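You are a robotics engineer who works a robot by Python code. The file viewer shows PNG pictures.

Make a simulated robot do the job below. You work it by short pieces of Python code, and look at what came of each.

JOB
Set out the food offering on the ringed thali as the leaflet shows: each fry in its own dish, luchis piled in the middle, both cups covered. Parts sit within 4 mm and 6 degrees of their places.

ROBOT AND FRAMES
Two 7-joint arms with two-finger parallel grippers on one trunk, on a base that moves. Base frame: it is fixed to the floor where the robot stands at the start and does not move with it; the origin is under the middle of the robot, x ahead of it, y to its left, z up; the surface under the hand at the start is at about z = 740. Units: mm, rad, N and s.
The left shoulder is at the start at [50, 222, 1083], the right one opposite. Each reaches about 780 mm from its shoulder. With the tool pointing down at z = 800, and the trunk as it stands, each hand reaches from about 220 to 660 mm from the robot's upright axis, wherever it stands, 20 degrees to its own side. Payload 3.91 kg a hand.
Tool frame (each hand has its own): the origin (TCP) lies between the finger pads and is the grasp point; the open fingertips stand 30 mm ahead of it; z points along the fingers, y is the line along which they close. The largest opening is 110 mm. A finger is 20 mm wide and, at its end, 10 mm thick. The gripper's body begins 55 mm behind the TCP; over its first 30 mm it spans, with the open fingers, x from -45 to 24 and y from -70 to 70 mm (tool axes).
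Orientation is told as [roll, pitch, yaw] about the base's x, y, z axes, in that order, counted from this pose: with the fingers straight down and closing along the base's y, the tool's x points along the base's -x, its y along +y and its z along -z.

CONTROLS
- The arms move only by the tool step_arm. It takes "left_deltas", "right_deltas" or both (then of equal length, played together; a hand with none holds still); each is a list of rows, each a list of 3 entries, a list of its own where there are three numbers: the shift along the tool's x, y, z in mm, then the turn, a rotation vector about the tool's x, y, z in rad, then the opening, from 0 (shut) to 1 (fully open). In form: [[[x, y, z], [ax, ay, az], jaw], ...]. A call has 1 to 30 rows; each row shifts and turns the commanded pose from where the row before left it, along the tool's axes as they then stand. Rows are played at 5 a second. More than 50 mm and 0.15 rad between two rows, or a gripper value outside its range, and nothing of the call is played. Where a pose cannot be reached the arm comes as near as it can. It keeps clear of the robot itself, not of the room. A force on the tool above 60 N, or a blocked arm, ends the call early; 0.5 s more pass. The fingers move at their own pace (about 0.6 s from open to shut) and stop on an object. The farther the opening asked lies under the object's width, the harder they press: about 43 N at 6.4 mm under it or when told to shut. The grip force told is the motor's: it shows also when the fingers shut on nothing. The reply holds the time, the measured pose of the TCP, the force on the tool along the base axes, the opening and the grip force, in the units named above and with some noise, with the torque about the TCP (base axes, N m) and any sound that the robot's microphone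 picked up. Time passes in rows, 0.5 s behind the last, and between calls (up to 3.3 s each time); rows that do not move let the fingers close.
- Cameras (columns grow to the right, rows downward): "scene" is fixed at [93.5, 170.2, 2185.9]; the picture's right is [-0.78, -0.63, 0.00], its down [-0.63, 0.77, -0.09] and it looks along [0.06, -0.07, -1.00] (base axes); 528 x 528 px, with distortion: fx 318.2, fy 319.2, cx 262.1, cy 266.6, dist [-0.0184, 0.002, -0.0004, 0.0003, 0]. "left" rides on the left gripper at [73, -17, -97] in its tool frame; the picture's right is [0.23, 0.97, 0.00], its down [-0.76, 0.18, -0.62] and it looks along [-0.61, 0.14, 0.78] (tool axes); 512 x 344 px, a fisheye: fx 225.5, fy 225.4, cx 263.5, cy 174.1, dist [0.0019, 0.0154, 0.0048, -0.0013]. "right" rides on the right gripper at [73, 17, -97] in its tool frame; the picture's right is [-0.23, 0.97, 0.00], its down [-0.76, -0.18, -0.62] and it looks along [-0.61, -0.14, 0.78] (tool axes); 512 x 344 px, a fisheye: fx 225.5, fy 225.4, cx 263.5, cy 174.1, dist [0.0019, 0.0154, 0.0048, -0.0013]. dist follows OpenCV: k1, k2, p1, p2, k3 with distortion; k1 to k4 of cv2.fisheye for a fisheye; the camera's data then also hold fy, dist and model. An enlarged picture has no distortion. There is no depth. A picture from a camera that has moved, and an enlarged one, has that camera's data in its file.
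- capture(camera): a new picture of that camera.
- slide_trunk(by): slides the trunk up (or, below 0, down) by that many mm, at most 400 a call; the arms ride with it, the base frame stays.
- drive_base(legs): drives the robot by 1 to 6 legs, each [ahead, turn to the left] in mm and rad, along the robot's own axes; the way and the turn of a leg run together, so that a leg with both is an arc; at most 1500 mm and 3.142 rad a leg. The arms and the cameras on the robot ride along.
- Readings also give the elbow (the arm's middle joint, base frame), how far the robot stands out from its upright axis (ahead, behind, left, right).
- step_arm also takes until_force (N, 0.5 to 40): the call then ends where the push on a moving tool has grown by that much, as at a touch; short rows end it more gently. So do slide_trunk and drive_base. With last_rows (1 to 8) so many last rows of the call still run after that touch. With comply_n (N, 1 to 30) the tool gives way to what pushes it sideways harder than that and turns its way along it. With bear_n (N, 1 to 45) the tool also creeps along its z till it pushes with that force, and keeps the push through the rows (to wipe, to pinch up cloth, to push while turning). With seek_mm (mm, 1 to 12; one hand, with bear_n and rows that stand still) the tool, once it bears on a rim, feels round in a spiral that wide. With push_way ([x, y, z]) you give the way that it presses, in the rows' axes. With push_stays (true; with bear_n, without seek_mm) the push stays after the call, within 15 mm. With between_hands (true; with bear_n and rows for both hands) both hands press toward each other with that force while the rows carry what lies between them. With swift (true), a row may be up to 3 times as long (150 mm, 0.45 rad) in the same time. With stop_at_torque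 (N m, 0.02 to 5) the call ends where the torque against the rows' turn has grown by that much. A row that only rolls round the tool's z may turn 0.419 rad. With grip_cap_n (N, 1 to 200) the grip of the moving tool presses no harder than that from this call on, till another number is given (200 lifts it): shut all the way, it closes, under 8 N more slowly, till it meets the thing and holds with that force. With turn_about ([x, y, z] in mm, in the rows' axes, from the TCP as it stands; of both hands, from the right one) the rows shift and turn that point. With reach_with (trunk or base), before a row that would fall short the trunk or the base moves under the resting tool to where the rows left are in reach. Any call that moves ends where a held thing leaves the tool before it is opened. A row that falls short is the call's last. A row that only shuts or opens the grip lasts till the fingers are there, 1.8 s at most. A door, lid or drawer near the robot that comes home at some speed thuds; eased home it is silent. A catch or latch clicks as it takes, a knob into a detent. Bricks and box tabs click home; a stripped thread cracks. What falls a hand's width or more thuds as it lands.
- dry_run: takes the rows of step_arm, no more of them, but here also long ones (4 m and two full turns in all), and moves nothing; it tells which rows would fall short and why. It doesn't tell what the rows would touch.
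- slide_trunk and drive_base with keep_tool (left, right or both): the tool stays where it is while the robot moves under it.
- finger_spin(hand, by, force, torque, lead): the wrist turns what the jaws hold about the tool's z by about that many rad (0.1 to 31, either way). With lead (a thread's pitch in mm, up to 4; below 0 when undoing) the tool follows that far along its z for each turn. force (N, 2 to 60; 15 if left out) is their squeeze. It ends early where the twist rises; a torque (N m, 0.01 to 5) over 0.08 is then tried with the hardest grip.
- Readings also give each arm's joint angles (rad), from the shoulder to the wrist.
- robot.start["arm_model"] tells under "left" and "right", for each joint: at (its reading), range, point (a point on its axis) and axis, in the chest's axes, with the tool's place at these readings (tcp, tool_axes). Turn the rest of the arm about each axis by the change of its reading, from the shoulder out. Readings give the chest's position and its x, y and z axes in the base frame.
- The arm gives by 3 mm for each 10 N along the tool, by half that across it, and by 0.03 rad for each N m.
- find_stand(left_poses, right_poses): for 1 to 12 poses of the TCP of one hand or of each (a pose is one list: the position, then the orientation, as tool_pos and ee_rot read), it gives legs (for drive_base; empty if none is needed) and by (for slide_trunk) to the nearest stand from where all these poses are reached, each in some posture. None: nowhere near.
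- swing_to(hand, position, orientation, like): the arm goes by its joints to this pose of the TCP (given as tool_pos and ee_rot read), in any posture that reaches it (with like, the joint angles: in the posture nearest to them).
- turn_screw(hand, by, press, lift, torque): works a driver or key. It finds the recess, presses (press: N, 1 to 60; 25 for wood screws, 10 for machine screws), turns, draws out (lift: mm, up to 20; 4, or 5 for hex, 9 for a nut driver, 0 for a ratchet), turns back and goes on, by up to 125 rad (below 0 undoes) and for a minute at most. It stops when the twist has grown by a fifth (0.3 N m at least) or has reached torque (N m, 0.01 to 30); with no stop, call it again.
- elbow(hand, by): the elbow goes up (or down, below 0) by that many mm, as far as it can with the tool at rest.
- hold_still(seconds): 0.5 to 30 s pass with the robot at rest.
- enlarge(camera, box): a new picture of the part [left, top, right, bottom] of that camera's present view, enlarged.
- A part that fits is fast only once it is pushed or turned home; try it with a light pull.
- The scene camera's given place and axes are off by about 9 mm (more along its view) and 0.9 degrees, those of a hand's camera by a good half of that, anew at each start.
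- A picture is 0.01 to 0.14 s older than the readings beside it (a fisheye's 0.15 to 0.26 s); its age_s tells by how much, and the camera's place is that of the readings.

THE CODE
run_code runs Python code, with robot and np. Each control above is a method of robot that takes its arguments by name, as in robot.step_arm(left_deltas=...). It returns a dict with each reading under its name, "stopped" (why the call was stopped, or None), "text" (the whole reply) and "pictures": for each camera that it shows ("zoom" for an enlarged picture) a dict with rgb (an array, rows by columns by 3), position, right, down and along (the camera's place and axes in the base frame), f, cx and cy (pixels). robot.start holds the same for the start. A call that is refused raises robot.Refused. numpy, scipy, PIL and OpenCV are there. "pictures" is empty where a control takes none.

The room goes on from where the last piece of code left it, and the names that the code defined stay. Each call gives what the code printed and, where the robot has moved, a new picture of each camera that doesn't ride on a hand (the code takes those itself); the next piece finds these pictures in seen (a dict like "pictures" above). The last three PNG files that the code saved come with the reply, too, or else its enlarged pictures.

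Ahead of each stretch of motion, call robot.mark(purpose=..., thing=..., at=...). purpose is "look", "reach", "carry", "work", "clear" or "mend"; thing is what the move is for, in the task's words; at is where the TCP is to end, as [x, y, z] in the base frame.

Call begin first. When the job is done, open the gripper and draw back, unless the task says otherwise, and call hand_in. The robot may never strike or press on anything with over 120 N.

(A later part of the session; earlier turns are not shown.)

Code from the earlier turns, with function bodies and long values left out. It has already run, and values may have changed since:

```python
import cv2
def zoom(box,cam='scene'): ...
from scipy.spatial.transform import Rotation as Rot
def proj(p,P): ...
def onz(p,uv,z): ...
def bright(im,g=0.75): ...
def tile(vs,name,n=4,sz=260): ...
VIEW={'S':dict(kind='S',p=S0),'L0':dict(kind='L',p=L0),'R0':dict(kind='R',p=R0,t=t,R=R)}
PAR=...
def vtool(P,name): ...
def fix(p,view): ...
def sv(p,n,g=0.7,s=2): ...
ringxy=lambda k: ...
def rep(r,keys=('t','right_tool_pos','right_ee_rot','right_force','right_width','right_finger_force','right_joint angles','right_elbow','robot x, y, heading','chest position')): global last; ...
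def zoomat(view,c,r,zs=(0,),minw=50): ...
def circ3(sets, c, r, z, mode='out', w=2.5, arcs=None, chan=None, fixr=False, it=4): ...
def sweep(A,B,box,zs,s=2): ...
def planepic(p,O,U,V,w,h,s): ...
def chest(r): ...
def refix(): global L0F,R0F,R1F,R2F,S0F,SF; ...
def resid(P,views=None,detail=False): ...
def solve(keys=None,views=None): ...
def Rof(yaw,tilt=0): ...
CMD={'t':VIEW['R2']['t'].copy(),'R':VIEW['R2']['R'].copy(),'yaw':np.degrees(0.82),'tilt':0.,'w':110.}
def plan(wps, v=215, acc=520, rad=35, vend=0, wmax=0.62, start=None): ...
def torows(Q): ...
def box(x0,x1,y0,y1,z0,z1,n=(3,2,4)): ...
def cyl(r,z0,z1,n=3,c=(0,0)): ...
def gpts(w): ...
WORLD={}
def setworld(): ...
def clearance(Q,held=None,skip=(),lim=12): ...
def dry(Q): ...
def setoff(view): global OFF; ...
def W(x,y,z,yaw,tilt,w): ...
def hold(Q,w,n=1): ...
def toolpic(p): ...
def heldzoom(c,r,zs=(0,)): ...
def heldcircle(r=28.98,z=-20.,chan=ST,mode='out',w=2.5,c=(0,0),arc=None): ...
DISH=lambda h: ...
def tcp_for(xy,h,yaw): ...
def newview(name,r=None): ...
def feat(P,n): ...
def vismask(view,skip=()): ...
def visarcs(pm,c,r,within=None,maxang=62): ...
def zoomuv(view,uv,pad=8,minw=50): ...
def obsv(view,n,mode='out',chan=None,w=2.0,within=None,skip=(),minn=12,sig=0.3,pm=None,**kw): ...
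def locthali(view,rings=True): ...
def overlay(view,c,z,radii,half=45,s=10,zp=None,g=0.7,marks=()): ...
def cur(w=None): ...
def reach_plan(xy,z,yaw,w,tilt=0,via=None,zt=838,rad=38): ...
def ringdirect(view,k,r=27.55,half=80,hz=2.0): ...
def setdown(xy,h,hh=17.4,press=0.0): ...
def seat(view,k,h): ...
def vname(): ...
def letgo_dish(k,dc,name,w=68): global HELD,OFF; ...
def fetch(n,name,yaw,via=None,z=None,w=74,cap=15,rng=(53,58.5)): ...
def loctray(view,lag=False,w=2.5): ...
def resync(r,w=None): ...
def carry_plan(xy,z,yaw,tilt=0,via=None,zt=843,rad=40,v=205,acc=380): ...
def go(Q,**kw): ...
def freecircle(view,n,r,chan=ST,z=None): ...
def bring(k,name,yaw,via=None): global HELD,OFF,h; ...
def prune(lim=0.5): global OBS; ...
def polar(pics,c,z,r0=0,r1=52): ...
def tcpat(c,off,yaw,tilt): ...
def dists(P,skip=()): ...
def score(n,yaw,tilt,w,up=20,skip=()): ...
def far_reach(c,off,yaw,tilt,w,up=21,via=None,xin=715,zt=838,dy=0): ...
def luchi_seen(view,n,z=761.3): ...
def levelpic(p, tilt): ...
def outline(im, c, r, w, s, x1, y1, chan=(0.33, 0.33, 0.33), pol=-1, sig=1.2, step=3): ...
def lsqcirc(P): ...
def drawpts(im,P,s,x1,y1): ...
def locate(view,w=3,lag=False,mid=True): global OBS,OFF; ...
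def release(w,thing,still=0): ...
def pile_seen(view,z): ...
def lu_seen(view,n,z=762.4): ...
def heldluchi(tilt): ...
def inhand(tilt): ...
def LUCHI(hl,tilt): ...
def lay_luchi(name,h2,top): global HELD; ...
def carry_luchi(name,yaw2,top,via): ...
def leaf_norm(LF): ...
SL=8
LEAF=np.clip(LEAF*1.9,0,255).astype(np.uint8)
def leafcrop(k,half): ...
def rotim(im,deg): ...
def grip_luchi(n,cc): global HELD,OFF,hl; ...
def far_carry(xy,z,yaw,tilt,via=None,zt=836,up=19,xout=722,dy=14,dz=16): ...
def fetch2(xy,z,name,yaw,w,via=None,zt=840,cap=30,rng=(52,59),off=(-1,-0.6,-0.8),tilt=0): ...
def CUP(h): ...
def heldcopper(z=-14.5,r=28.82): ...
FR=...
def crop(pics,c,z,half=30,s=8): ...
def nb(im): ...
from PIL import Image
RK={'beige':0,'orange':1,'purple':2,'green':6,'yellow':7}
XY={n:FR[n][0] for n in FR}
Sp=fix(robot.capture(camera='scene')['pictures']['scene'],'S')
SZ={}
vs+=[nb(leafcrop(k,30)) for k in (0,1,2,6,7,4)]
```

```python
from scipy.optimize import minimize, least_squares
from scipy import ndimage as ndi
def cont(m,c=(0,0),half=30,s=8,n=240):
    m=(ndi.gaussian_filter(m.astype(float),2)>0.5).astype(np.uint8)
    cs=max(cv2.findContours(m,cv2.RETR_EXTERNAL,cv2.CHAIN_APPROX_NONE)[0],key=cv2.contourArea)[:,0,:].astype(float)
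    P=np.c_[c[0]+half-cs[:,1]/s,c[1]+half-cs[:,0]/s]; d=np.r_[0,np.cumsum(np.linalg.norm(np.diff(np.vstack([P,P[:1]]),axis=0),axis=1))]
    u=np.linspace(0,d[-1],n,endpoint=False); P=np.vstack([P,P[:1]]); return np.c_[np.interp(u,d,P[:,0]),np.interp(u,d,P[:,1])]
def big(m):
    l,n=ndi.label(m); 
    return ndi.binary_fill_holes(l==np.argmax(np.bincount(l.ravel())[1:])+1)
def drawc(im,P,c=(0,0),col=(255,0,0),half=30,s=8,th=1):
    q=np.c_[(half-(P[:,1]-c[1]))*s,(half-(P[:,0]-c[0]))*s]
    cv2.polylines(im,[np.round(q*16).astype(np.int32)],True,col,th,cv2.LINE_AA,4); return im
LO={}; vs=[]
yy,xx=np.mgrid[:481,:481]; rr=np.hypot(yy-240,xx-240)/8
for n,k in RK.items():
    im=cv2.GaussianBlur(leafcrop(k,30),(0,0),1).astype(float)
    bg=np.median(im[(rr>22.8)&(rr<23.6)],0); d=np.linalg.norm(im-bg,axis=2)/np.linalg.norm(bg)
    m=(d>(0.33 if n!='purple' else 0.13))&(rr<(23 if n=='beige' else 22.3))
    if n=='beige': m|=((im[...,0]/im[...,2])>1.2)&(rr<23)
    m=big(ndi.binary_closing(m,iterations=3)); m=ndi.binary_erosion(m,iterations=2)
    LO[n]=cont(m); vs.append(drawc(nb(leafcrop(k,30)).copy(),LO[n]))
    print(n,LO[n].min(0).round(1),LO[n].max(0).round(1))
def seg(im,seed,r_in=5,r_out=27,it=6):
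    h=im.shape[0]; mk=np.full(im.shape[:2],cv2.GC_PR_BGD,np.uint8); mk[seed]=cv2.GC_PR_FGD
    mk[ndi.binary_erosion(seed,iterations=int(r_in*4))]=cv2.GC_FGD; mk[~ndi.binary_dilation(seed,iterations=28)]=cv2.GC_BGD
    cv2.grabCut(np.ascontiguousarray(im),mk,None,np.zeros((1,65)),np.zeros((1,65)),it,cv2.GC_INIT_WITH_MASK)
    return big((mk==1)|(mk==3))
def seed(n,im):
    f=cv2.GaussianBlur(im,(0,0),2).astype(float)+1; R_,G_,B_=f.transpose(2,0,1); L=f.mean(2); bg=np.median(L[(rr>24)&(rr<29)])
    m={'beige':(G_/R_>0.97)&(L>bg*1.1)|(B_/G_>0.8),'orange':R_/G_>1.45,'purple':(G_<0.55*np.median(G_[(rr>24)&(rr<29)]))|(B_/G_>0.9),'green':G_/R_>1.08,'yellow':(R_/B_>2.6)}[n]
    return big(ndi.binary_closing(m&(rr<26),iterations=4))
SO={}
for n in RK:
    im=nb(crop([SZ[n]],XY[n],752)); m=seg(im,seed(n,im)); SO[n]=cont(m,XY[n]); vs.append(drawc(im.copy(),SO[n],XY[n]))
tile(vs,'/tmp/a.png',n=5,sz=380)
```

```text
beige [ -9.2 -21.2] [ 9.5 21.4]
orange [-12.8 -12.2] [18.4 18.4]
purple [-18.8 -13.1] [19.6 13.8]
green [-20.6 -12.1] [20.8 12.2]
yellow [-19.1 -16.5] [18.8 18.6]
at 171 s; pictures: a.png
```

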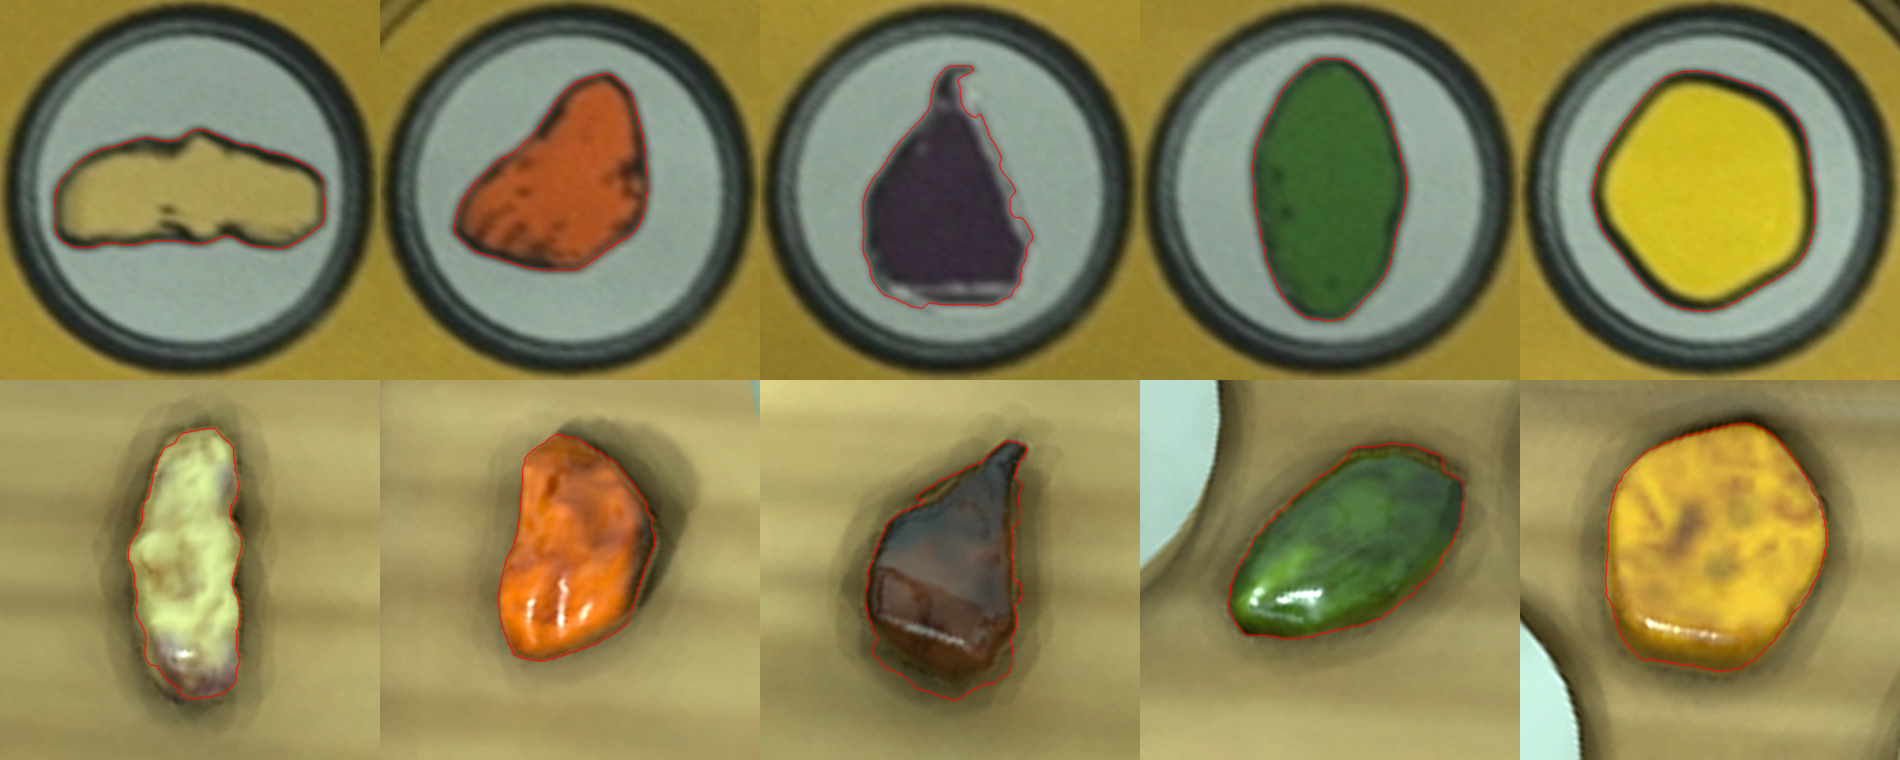

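```python
def R2(a): a=np.radians(a); return np.array([[np.cos(a),-np.sin(a)],[np.sin(a),np.cos(a)]])
def sdf(P,half=40,s=8):
    m=np.zeros((2*half*s+1,)*2,np.uint8); cv2.fillPoly(m,[np.round((P[:,::-1]+half)*s*16).astype(np.int32)],1,cv2.LINE_8,4)
    D=(ndi.distance_transform_edt(1-m)-ndi.distance_transform_edt(m))/s
    return lambda X: ndi.map_coordinates(D,((X+half)*s).T,order=1,mode='nearest')
SD={n:sdf(LO[n]) for n in LO}
def match(n,S,dirv,Lmax=4,starts=range(0,360,20)):
    # S: silhouette points; model: leaflet outline turned by th, shifted, smeared along dirv
    out=[]
    def res(p):
        ds=[SD[n]((S-p[1:3]-u*p[3]*dirv)@R2(p[0])) for u in (-.5,-.25,0,.25,.5)]
        return np.r_[np.min(ds,0)-p[4],p[4]*4]
    for a in starts:
        r=least_squares(res,[a,*S.mean(0),min(1.5,Lmax/2),0],bounds=([-400,-1e4,-1e4,0,-2],[800,1e4,1e4,Lmax,2]),loss='soft_l1',f_scale=0.5,x_scale=[3,1,1,1,1],diff_step=None)
        p=r.x.copy(); p[0]=(p[0]+180)%360-180; out.append((np.sqrt(np.mean(r.fun[:-1]**2)),p))
    out.sort(key=lambda o:o[0]); u=[]
    for e,p in out:
        if all(abs((p[0]-q[0]+180)%360-180)>8 for _,q in u): u.append((e,p))
    return u
vs=[];MT={}
for n in RK:
    d=np.array(XY[n])-Sp['position'][:2]; d/=np.linalg.norm(d)
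    u=match(n,SO[n],d,6); MT[n]=u
    print(n,[(round(e,2),p.round(1).tolist()) for e,p in u[:3]])
for j in (0,1):
    for n in RK:
        p=MT[n][j][1]; vs.append(drawc(nb(crop([SZ[n]],XY[n],752)).copy(),LO[n]@R2(p[0]).T+p[1:3],XY[n],(0,0,255)))
for n in RK: vs.append(rotim(nb(leafcrop(RK[n],30)),MT[n][0][1][0]))
tile(vs,'/tmp/a.png',n=5,sz=380)
```

```text
beige [(np.float64(0.39), [90.1, 512.7, -27.8, 1.3, -0.8]), (np.float64(1.63), [-88.7, 512.7, -29.5, 0.0, -0.3])]
orange [(np.float64(0.5), [33.9, 522.9, 252.2, 2.3, -0.5]), (np.float64(2.21), [-155.7, 522.0, 254.8, 6.0, -1.0]), (np.float64(2.22), [-169.1, 523.4, 255.3, 6.0, -1.3])]
purple [(np.float64(0.84), [-21.2, 513.3, 42.1, 6.0, -0.9]), (np.float64(2.43), [-171.0, 506.0, 44.1, 6.0, -0.8]), (np.float64(2.75), [120.3, 508.8, 47.7, 6.0, -0.3])]
green [(np.float64(0.58), [-58.9, 781.8, -45.2, 3.9, -1.2]), (np.float64(0.68), [122.3, 782.1, -44.9, 2.9, -0.9])]
yellow [(np.float64(0.3), [-38.4, 836.3, -45.7, 4.2, -0.8]), (np.float64(0.51), [172.1, 836.5, -44.9, 3.5, -0.6]), (np.float64(0.62), [103.4, 836.9, -45.1, 6.0, -1.4])]
at 171 s; pictures: a.png
```

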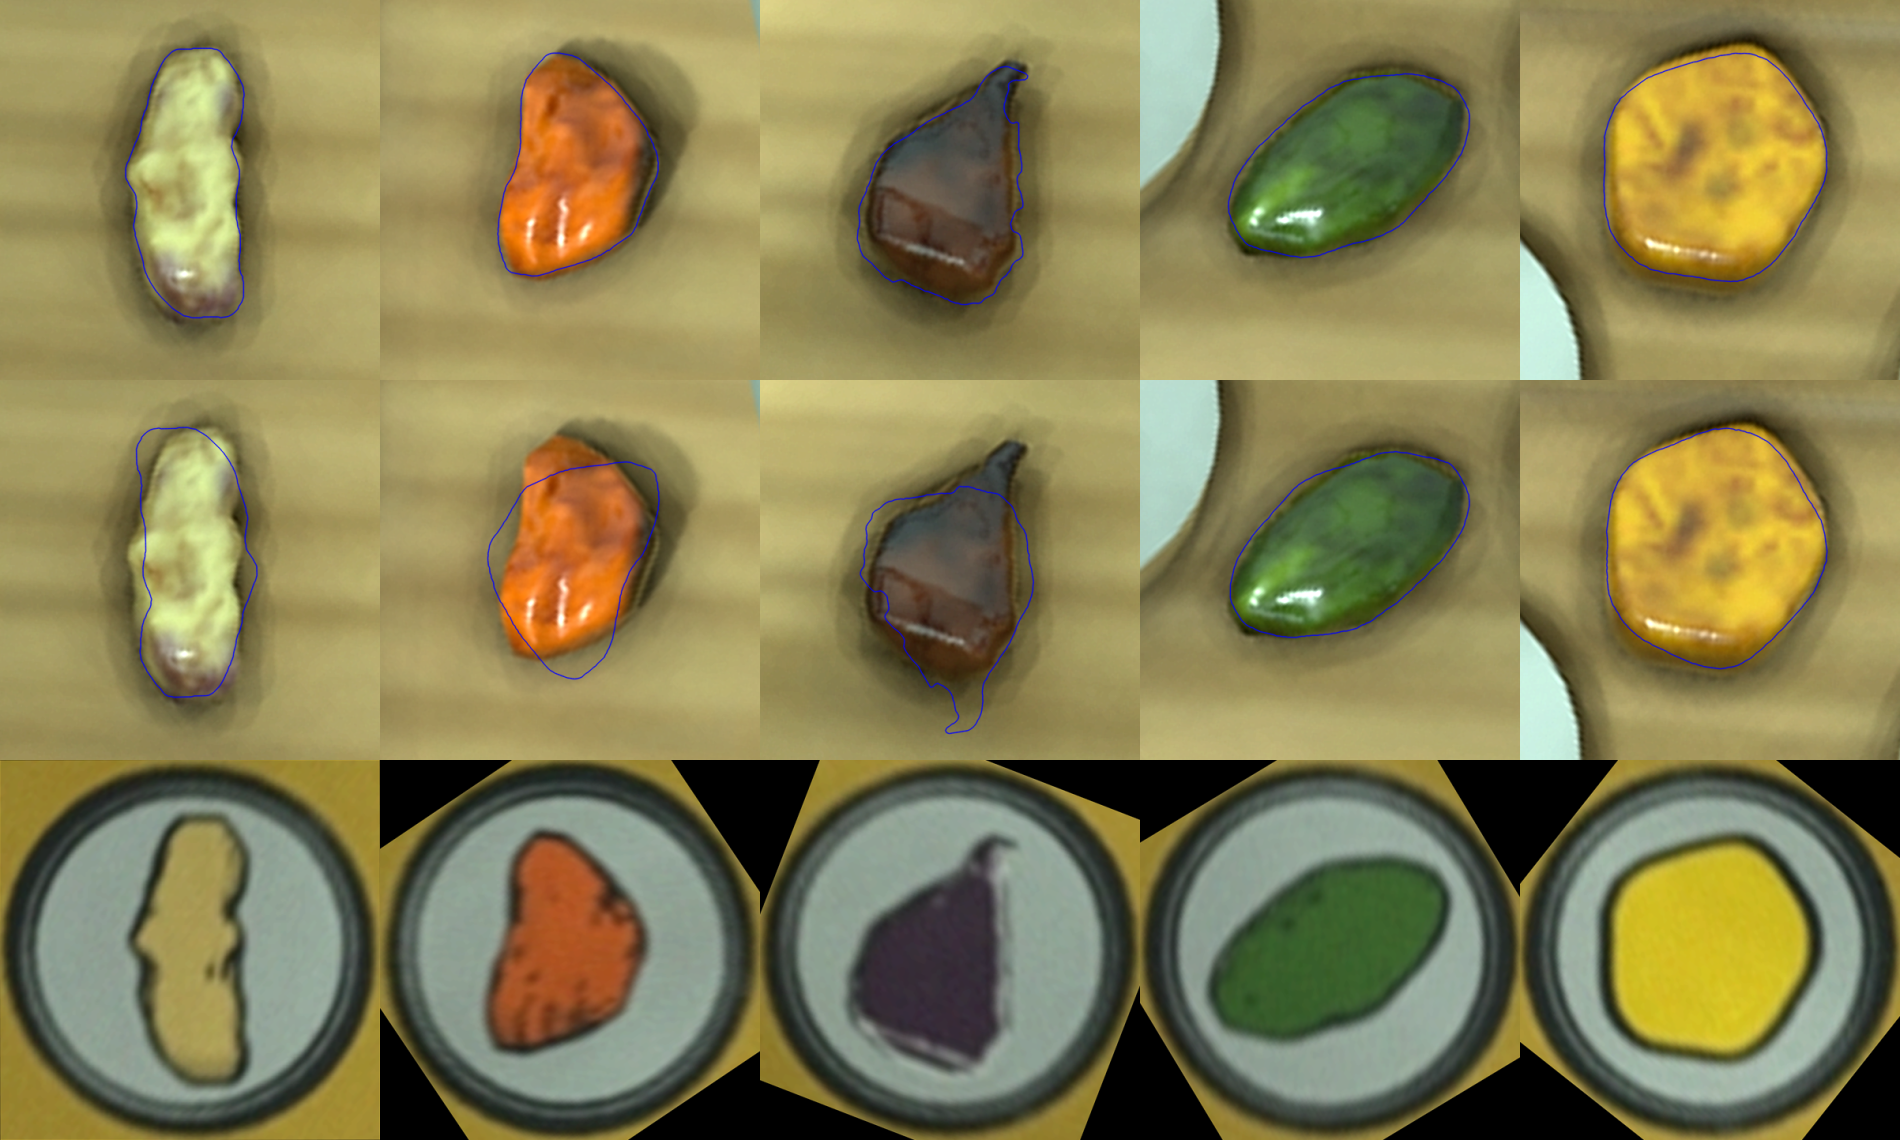

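```python
vs=[]
for ps in (FR['green'][1][3],FR['green'][1][2],[SZ['green']]):
    im=nb(crop(ps,(780,-44),751,half=30,s=16)); vs.append(im)
for a in (-58.9,122.3): vs.append(rotim(cv2.resize(nb(leafcrop(6,30)),(961,961),interpolation=cv2.INTER_CUBIC),a))
vs.append(nb(crop(FR['yellow'][1][4],(834,-45),755,half=30,s=16)))
tile(vs,'/tmp/a.png',n=3,sz=620)
```

```text
at 171 s; pictures: a.png
```

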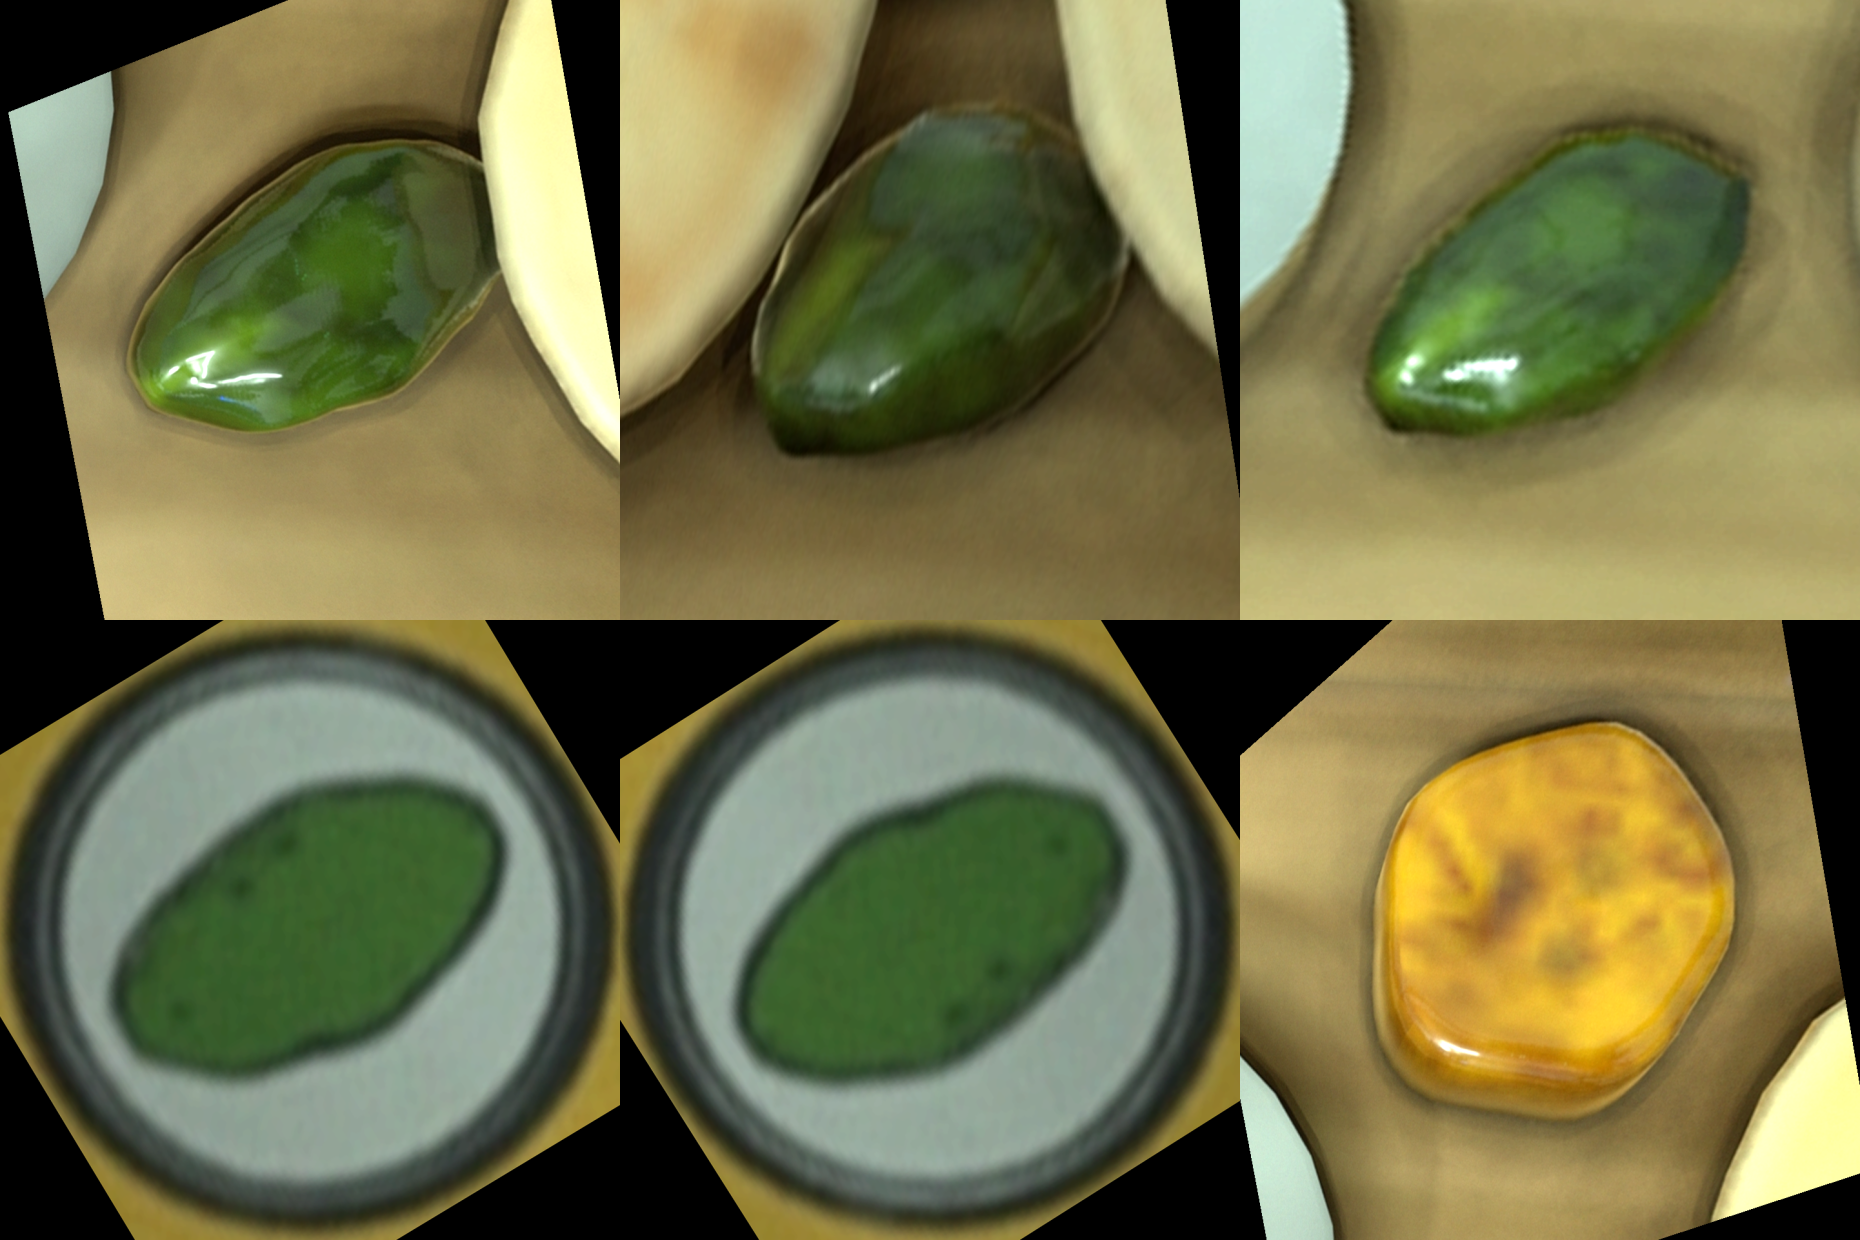

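```python
TH={n:MT[n][0][1][0] for n in RK}; print(TH)
for j in robot.start['arm_model']['right']['joints'] if 'joints' in robot.start['arm_model']['right'] else []: print(j)
print(robot.start['arm_model']['right'].keys())
import matplotlib; matplotlib.use('Agg'); import matplotlib.pyplot as plt
fig,ax=plt.subplots(2,5,figsize=(19,8))
for i,n in enumerate(RK):
    P=LO[n]@R2(TH[n]).T; ys=np.arange(-90,90.1,1); ws=[]
    for y in ys:
        q=P@R2(y); m=np.abs(q[:,0])<10; ws.append(np.ptp(q[m,1]))
    ws=np.array(ws); ax[0,i].plot(ys,ws); ax[0,i].set_title(n); ax[0,i].grid()
    print(n,[(ys[j],ws[j].round(1)) for j in range(3,len(ys)-3) if ws[j]==ws[j-3:j+4].min()])
    ax[1,i].plot(-P[:,1],P[:,0]); ax[1,i].axis('equal'); ax[1,i].grid()
plt.tight_layout(); plt.savefig('/tmp/a.png',dpi=90)
```

```text
{'beige': np.float64(90.07292338545886), 'orange': np.float64(33.94589320664414), 'purple': np.float64(-21.182820896703333), 'green': np.float64(-58.92767273876956), 'yellow': np.float64(-38.37061589057731)}
dict_keys(['at', 'range', 'point', 'axis', 'slides', 'tcp', 'tool_axes'])
Traceback (most recent call last):
  File "code102", line 4, in <module>
    import matplotlib; matplotlib.use('Agg'); import matplotlib.pyplot as plt
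    ^^^^^^^^^^^^^^^^^
ModuleNotFoundError: No module named 'matplotlib'
at 171 s; pictures: none, as the robot has not moved
```

```python
print(np.round(robot.start['arm_model']['right']['range'],2)); print(np.round(robot.start['arm_model']['right']['axis'],2)); print(last['right_joint angles'])
for i,n in enumerate(RK):
    P=LO[n]@R2(TH[n]).T; ys=np.arange(-90,90.1,1); ws=[]
    for y in ys:
        q=P@R2(y); m=np.abs(q[:,0])<10; ws.append(np.ptp(q[m,1]))
    ws=np.array(ws)
    print(n,[(float(ys[j]),float(ws[j].round(1))) for j in range(3,len(ys)-3) if ws[j]==ws[j-3:j+4].min()]); print('   ',ws[::10].round(1))
def dry_to(poses):
    t_,R_=CMD['t'],CMD['R']; rows=[]
    for q in poses:
        Rn=Rof(q[3],q[4]); rows.append([(R_.T@(np.array(q[:3])-t_)).tolist(),Rot.from_matrix(R_.T@Rn).as_rotvec().tolist(),0.4]); t_,R_=np.array(q[:3],float),Rn
    return robot.dry_run(right_deltas=rows)
pre=[(452,469,840,-45,0),(530,265,840,-45,0)]
for n,yw in [('beige',0),('beige',-10),('beige',-20),('purple',0),('purple',-10),('orange',0),('orange',10),('green',-59),('white',-45)]:
    x,y=XY[n]; r=dry_to(pre+[(x,y,840,yw,0),(x,y,780,yw,0)]); print(n,yw,r['text'])
```

```text
[[-1.15  2.97]
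 [-0.4   2.57]
 [-2.57  2.57]
 [ 0.03  2.51]
 [-2.86  2.86]
 [-2.01  2.01]
 [-3.    3.  ]]
[[ 0.   -1.    0.  ]
 [-0.06  0.   -1.  ]
 [ 0.94 -0.33 -0.06]
 [-0.08 -0.4   0.91]
 [ 0.15  0.9   0.41]
 [-0.99  0.17  0.  ]
 [ 0.    0.   -1.  ]]
[1.154, 0.66, -1.391, 1.902, -1.906, 1.597, -0.325]
beige [(0.0, 18.2)]
    [42.6 43.  42.5 40.7 37.7 33.4 28.4 22.6 20.1 18.2 20.2 24.1 28.3 32.1 35.9 39.1 41.4 42.5 42.6]
orange [(-11.0, 23.4)]
    [35.3 34.3 32.8 31.7 30.4 28.7 26.7 24.6 23.5 25.4 27.2 28.7 30.2 31.4 32.9 34.7 35.5 35.5 35.3]
purple [(-38.0, 27.4), (-21.0, 26.9), (-2.0, 26.1), (72.0, 38.1)]
    [37.7 36.2 33.6 29.7 28.4 27.5 27.4 26.9 26.8 26.2 28.3 30.4 36.8 38.3 39.  39.1 38.3 38.3 37.7]
green [(-56.0, 24.3), (31.0, 41.4)]
    [29.1 26.5 24.9 24.4 24.4 25.8 28.9 32.3 35.4 38.1 40.2 41.2 41.4 41.2 40.  37.9 34.9 31.8 29.1]
yellow [(-72.0, 35.3), (-54.0, 35.4), (-30.0, 34.9), (0.0, 35.3), (31.0, 37.0)]
    [36.1 35.7 35.3 35.6 35.5 35.2 34.9 35.3 35.6 35.3 36.1 36.8 37.  37.4 37.9 38.1 37.5 36.5 36.1]
beige 0 every row is in reach
beige -10 every row is in reach
beige -20 every row is in reach
purple 0 every row is in reach
purple -10 every row is in reach
orange 0 every row is in reach
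orange 10 every row is in reach
green -59 every row is in reach
white -45 every row is in reach
at 171 s; pictures: scene
```

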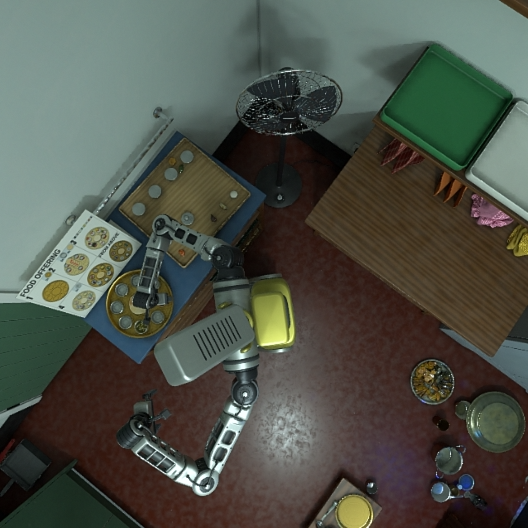

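```python
def segv(n,ps,c,z=752):
    raw=crop(ps,c,z); im=nb(raw)
    o=np.asarray(ps[0]['position']); d=(np.array(c)-o[:2])/(o[2]-z)
    P=LO[n]@R2(TH[n]).T+MT[n][0][1][1:3]; sd=np.zeros((481,481),np.uint8)
    for dz in (-3,0,3): 
        Q_=P+d*dz; cv2.fillPoly(sd,[np.round(np.c_[(30-(Q_[:,1]-c[1]))*8,(30-(Q_[:,0]-c[0]))*8]).astype(np.int32)],1)
    mk=np.full((481,481),cv2.GC_PR_BGD,np.uint8); sd=sd>0; mk[sd]=cv2.GC_PR_FGD; mk[ndi.binary_erosion(sd,iterations=30)]=cv2.GC_FGD; mk[~ndi.binary_dilation(sd,iterations=70)]=cv2.GC_BGD
    cv2.grabCut(np.ascontiguousarray(im),mk,None,np.zeros((1,65)),np.zeros((1,65)),5,cv2.GC_INIT_WITH_MASK)
    return big((mk==1)|(mk==3)),im
USE={'beige':[1,2,3,4,5],'orange':[1,2,3,4],'purple':[1,2,3,4,5],'green':[2,3],'yellow':[4]}
SIL={};vs=[]
for n in RK:
    SIL[n]=[]
    for j in USE[n]:
        ps=FR[n][1][j]; m,im=segv(n,ps,XY[n]); C=cont(m,XY[n]); SIL[n].append((np.asarray(ps[0]['position'],float),C))
        v=drawc(im.copy(),C,XY[n]); drawc(v,LO[n]@R2(TH[n]).T+MT[n][0][1][1:3],XY[n],(0,0,255)); cv2.putText(v,f'{n}{j} {np.round(ps[0]["position"]).astype(int)}',(5,20),0,0.6,(255,255,255),2); vs.append(v)
tile(vs,'/tmp/a.png',n=6,sz=320)
```

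```text
at 171 s; pictures: a.png
```

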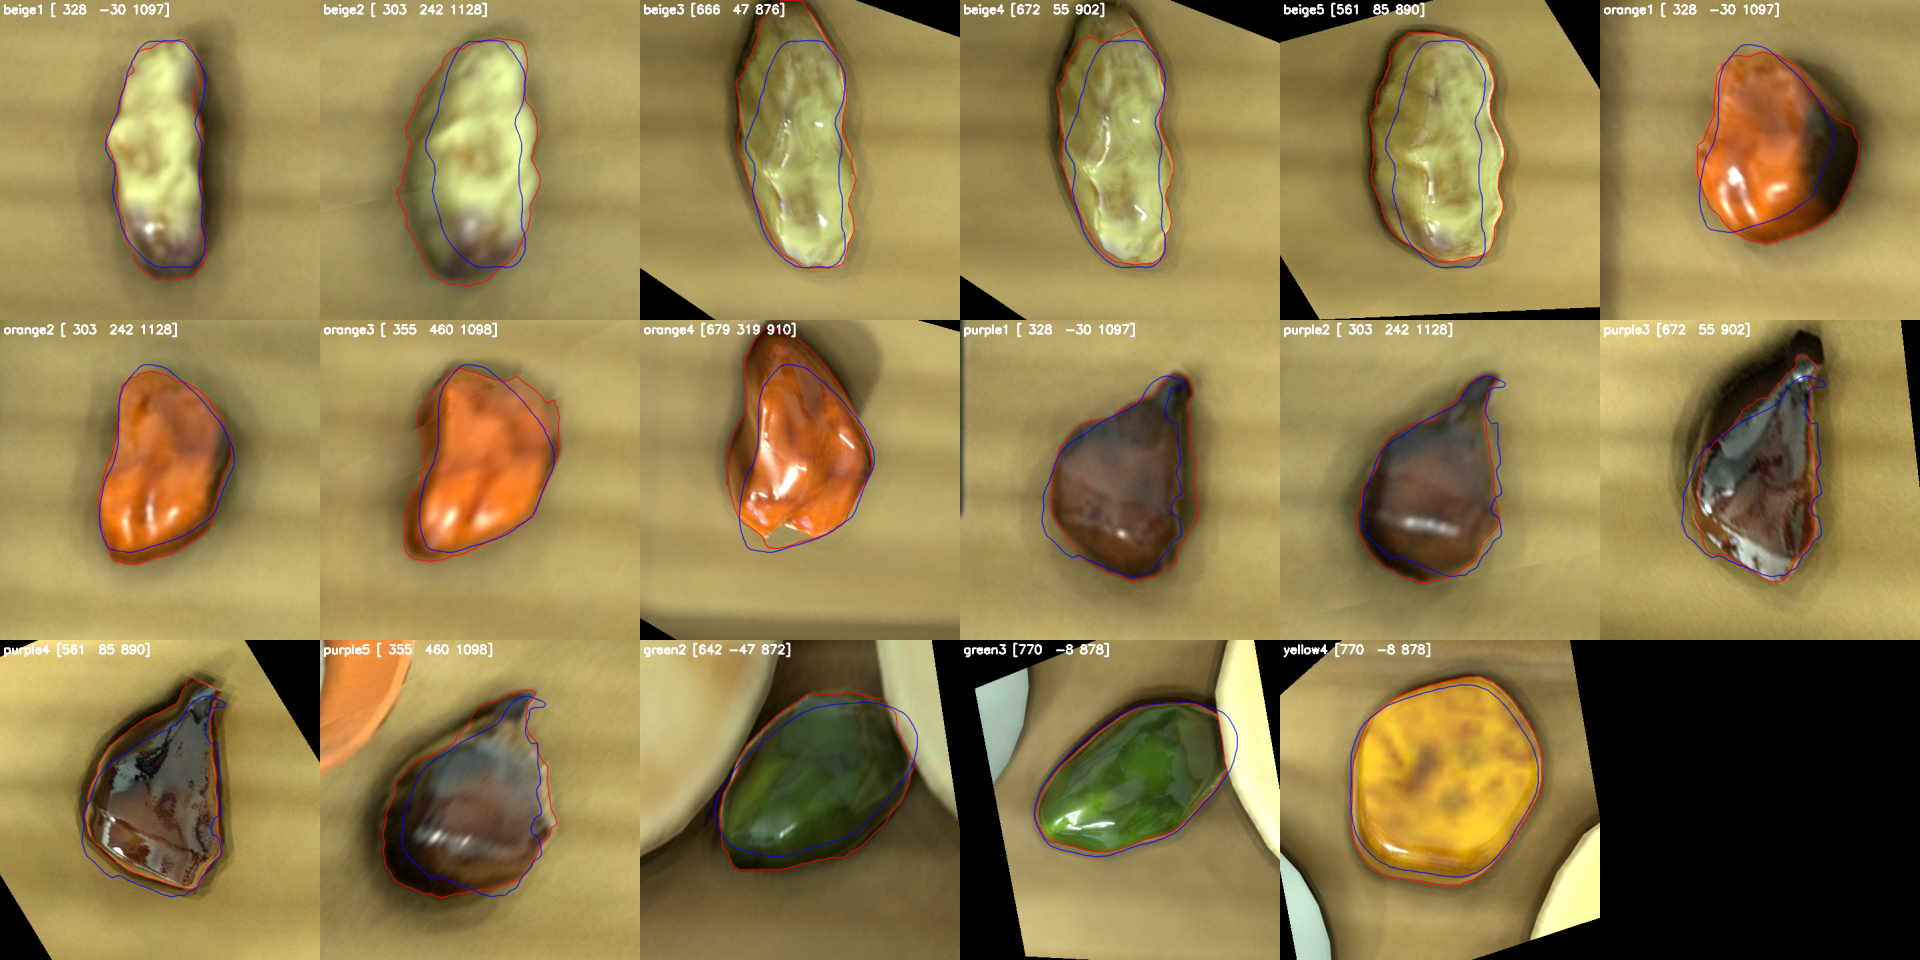

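```python
def reach_plan(g,yaw,tilt,w,via=None,zt=830,zh=822,still=4,w0=None):
    c=cur(); wp=[(c[0],c[1],max(zt,c[2]+30),c[3],c[4],c[5] if w0 is None else w0)]+(via or [])+[(g[0],g[1],zh,yaw,tilt,w),(g[0],g[1],g[2],yaw,tilt,w)]
    Q=plan(wp,rad=[24]+[70]*(len(wp)-3)+[24],acc=450); return hold(Q,w,still) if still else Q
OT=np.array([-1,-0.6,-0.8])
g=np.array([510.7,-102.2,778.9])-OT
Q=reach_plan(g,-45,0,48,via=[(535,262,834,-45,0,52)],zt=836)
print(len(Q),clearance(Q),dry(Q))
assert all(v[0]>1.9 for v in clearance(Q).values()) and dry(Q).startswith('every row')
robot.mark(purpose='reach',thing='white round fry',at=[510.7,-102.2,778.9])
r=go(Q)
vn=vname(); newview(vn); p=fix(VIEW[vn]['p'],vn); z=zoomat(vn,(510.7,-102.2,752),36)
sv(z,'/tmp/a.png',s=1.5)
im=nb(crop([fix(z,vn)],(510.7,-102.2),754.5)).copy(); a=np.radians(np.arange(0,360,3)); drawc(im,np.c_[17*np.cos(a),17*np.sin(a)]); Image.fromarray(im).save('/tmp/b.png')
```

```text
23 {'white': (6.9, 18), 'cupC2': (3.8, 1), 'thrim': (8.2, 0), 'floor': (5.0, 22)} every row is in reach
stopped: None | t=175.9 tool_pos=[510.4, -101.3, 779.8] ee_rot=[0.001, 0.001, -0.791] force=[-0.1, 0.5, 0.8] width=47.6 finger_force=0.1 joint angles=[1.028, 2.41, -1.957, 1.972, -1.412, 0.735, -2.128] chest position=[88.7, 265.9, 1079.9]
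   meas-cmd [-1.3  0.3  0.1] [ 0.08 -0.   -0.32]
at 176 s; pictures: scene, a.png, b.png
```

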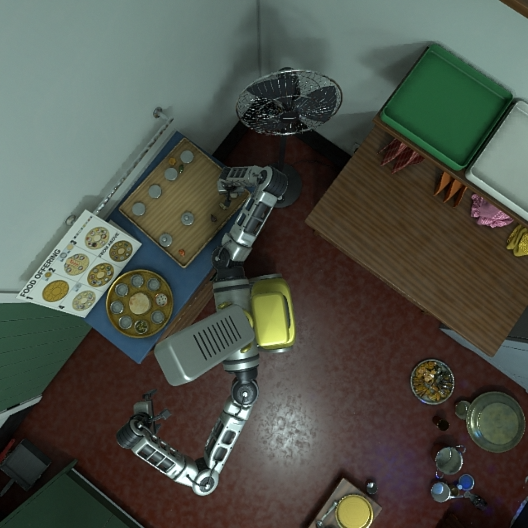

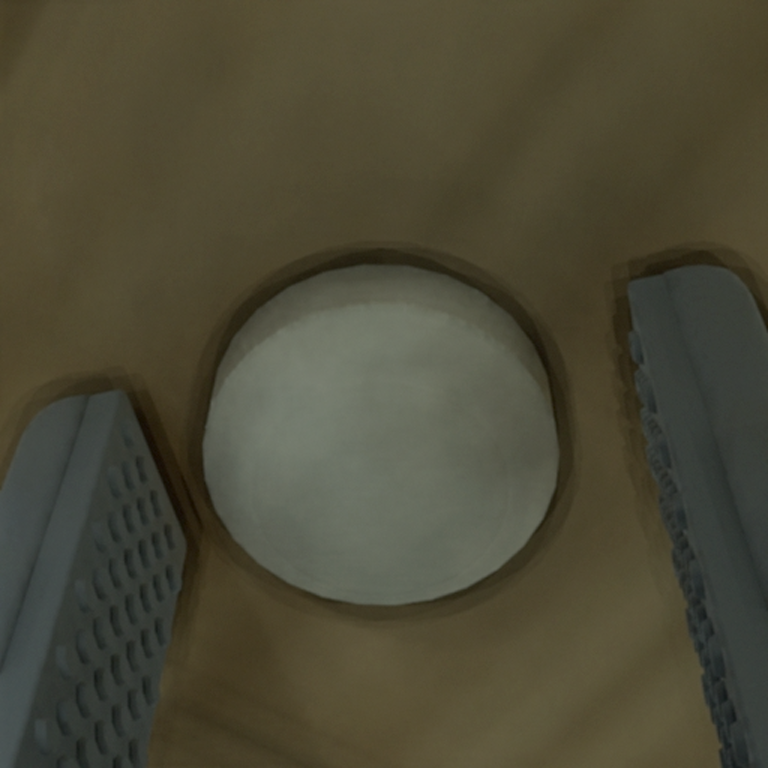

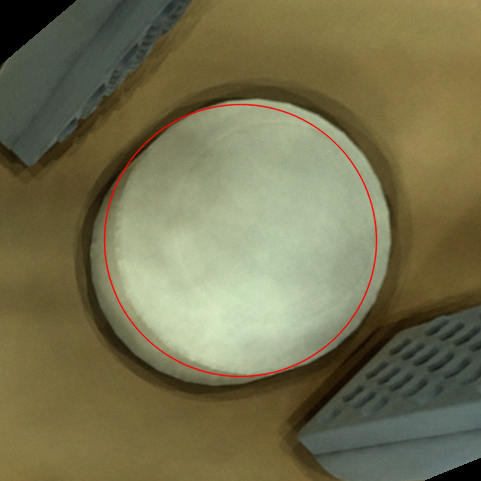

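```python
f=fix(z,vn); im=cv2.resize(bright(z['rgb'],0.7),None,fx=2,fy=2,interpolation=cv2.INTER_CUBIC); print(z['rgb'].shape)
s=768/z['rgb'].shape[1]
U=lambda L:(np.array(L,float)+0.5)/s-0.5
bot=U([(222,362),(245,322),(275,294),(310,275),(345,266),(380,264),(420,269),(460,283),(495,305),(525,338),(542,372)])
top=U([(230,367),(262,335),(300,315),(340,305),(380,303),(420,307),(460,319),(500,345),(530,378),(553,425),(558,465),(548,510),(520,555),(480,583),(440,598),(385,605),(330,598),(280,577),(240,545),(212,495),(203,450),(210,405)])
from numpy.linalg import lstsq
def cf(P):
    A=np.c_[2*P[:,:2],np.ones(len(P))]; x=lstsq(A,(P[:,:2]**2).sum(1),rcond=None)[0]; r_=np.sqrt(x[2]+x[:2]@x[:2]); return x[:2].round(2),r_.round(2),np.std(np.linalg.norm(P[:,:2]-x[:2],axis=1)).round(2)
print('bot',cf(onz(f,bot,744.7)))
for zt in (749,751,753,755): print(zt,cf(onz(f,top,zt)))
print(vtool(PAR,vn)[0])
# scene view for the second ray
vs=[nb(crop([SZ['white']],(510.7,-102.2),zz)).copy() for zz in (745,750,755)]
for v in vs: drawc(v,np.c_[17.3*np.cos(a),17.3*np.sin(a)])
tile(vs,'/tmp/a.png',n=3,sz=481)
```

```text
(512, 512, 3)
bot (array([ 511.35, -104.43]), np.float64(17.09), np.float64(0.07))
749 (array([ 512.94, -106.83]), np.float64(18.08), np.float64(0.22))
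751 (array([ 512.29, -105.72]), np.float64(17.8), np.float64(0.22))
753 (array([ 511.64, -104.61]), np.float64(17.51), np.float64(0.22))
755 (array([ 511.  , -103.49]), np.float64(17.22), np.float64(0.21))
[ 511.19 -101.53  779.66]
at 176 s; pictures: a.png
```

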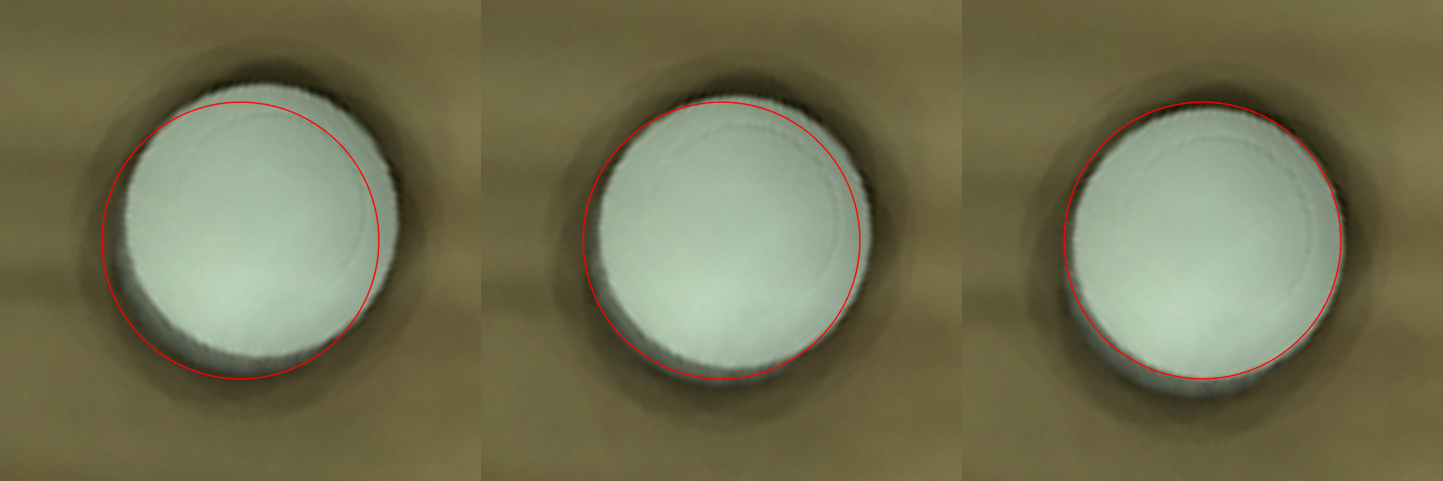

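```python
def grip(d,cap=15,n=1):
    c=cur(); c[:3]+=d; q0=c.copy(); q1=c.copy(); q1[5]=0
    Q=[q0] if np.linalg.norm(d)>0.3 else []
    return go(np.array(Q+[q1]*n),grip_cap_n=cap)
pre_white=(vn,z)
r=grip(np.array([0.1,-2.6,-1.3]))
print(r['text'])
```

```text
stopped: None | t=177.7 tool_pos=[511.1, -103.4, 777.7] ee_rot=[-0.004, 0.004, -0.787] force=[0.1, -0.1, 0.3] width=31.9 finger_force=12.3 joint angles=[1.026, 2.403, -1.963, 1.967, -1.414, 0.735, -2.128] chest position=[88.7, 265.9, 1079.9]
   meas-cmd [-0.7  0.8 -0.7] [ 0.    0.32 -0.09]
t: 177.7
left_tool_pos: [157.0, 725.3, 1032.0]
left_ee_rot: [0.0, -0.001, 0.821]
left_force: [0.0, -0.3, -0.5]
left_moment: [-0.01, -0.01, -0.01]
left_width: 110.2
left_finger_force: 0.1
left_joint angles: [1.658, 1.031, -1.18, 1.937, -1.347, 1.986, -2.18]
left_elbow: [-105.0, 742.2, 1103.1]
right_tool_pos: [511.1, -103.4, 777.7]
right_ee_rot: [-0.004, 0.004, -0.787]
right_force: [0.1, -0.1, 0.3]
right_moment: [-0.03, 0.0, -0.05]
right_width: 31.9
right_finger_force: 12.3
right_joint angles: [1.026, 2.403, -1.963, 1.967, -1.414, 0.735, -2.128]
right_elbow: [317.1, -130.5, 1181.7]
right joints allow a turn about the tool's z of: [6.283, -0.873]
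trunk travel left (down, up): [-322.0, 160.0]
robot x, y, heading: [90.1, 266.7, 0.819]
stands out: [431.0, 293.0, 537.0, 611.0]
chest position: [88.7, 265.9, 1079.9]
chest axes: [[0.6824, 0.731, 0.0], [-0.731, 0.6824, 0.0], [0.0, 0.0, 1.0]]
stops so far: 1
at 178 s; pictures: scene
```

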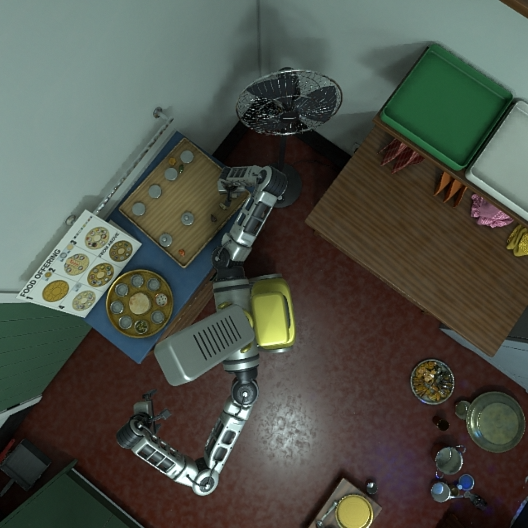

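```python
def disc(r,z0,z1,c=(0,0)):
    a=np.radians(np.arange(0,360,20)); return np.vstack([np.c_[c[0]+r*np.cos(a),c[1]+r*np.sin(a),np.full(len(a),z_)] for z_ in (z0,z1)])
HELD=disc(17.3,24,33.3); WORLD.pop('white',None)
def carry2(xy,z,yaw,tilt=0,via=None,zt=830,still=4,v=215):
    c=cur(); wp=[(c[0],c[1],zt,c[3],c[4],0)]+(via or [])+[(xy[0],xy[1],zt,yaw,tilt,0),(xy[0],xy[1],z,yaw,tilt,0)]
    return hold(plan(wp,rad=[30]+[70]*(len(wp)-3)+[22],v=v,acc=400),0,still)
tg=0.5*(PAR['dish_4']+ringxy(4)); print(tg,PAR['dish_4'],ringxy(4))
OH=np.array([0.6,0.7,0.3])
Q=carry2(tg-OH[:2],802,-45,via=[(535,262,830,-45,0,0)])
cl=clearance(Q,HELD); print(len(Q),cl,dry(Q))
```

```text
[418.57 542.45] [419.04 542.61] [418.09 542.3 ]
25 {'dish_4': (6.2, 20), 'floor': (3.7, 0)} every row is in reach
at 178 s; pictures: scene
```

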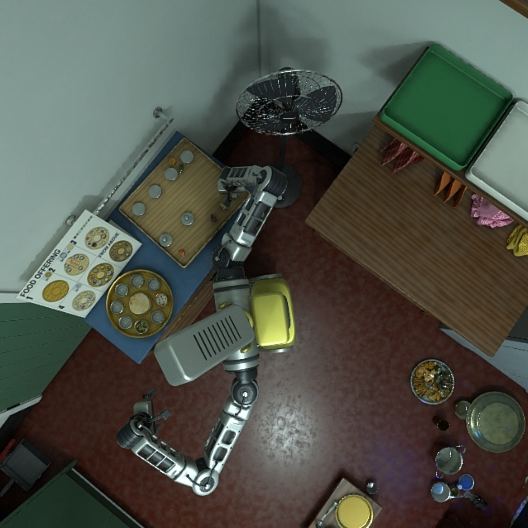

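```python
robot.mark(purpose='carry',thing='white round fry',at=[float(tg[0]),float(tg[1]),793.0])
r=go(Q)
vn=vname(); vs=locate(vn)
z=zoomat(vn,(tg[0],tg[1],768),42); sv(z,'/tmp/a.png',s=1.5)
tile(vs,'/tmp/b.png',n=4,sz=300); print(vtool(PAR,vn)[0])
```

```text
stopped: None | t=182.8 tool_pos=[419.1, 542.1, 802.0] ee_rot=[-0.004, 0.004, -0.787] force=[0.0, 0.2, 0.3] width=31.9 finger_force=13.1 joint angles=[1.131, 0.38, -1.3, 1.672, -1.963, 1.696, -0.325] chest position=[88.7, 265.9, 1079.7]
   meas-cmd [1.1 0.3 0. ] [ 0.    0.32 -0.09]
[('mid', 0.09), ('dish_2', 0.08), ('dish_4', 0.05)]
OFF [1.03 0.85 0.82] [-0.02  0.26 -0.11]
[418.99 542.61 802.82]
at 183 s; pictures: scene, a.png, b.png
```

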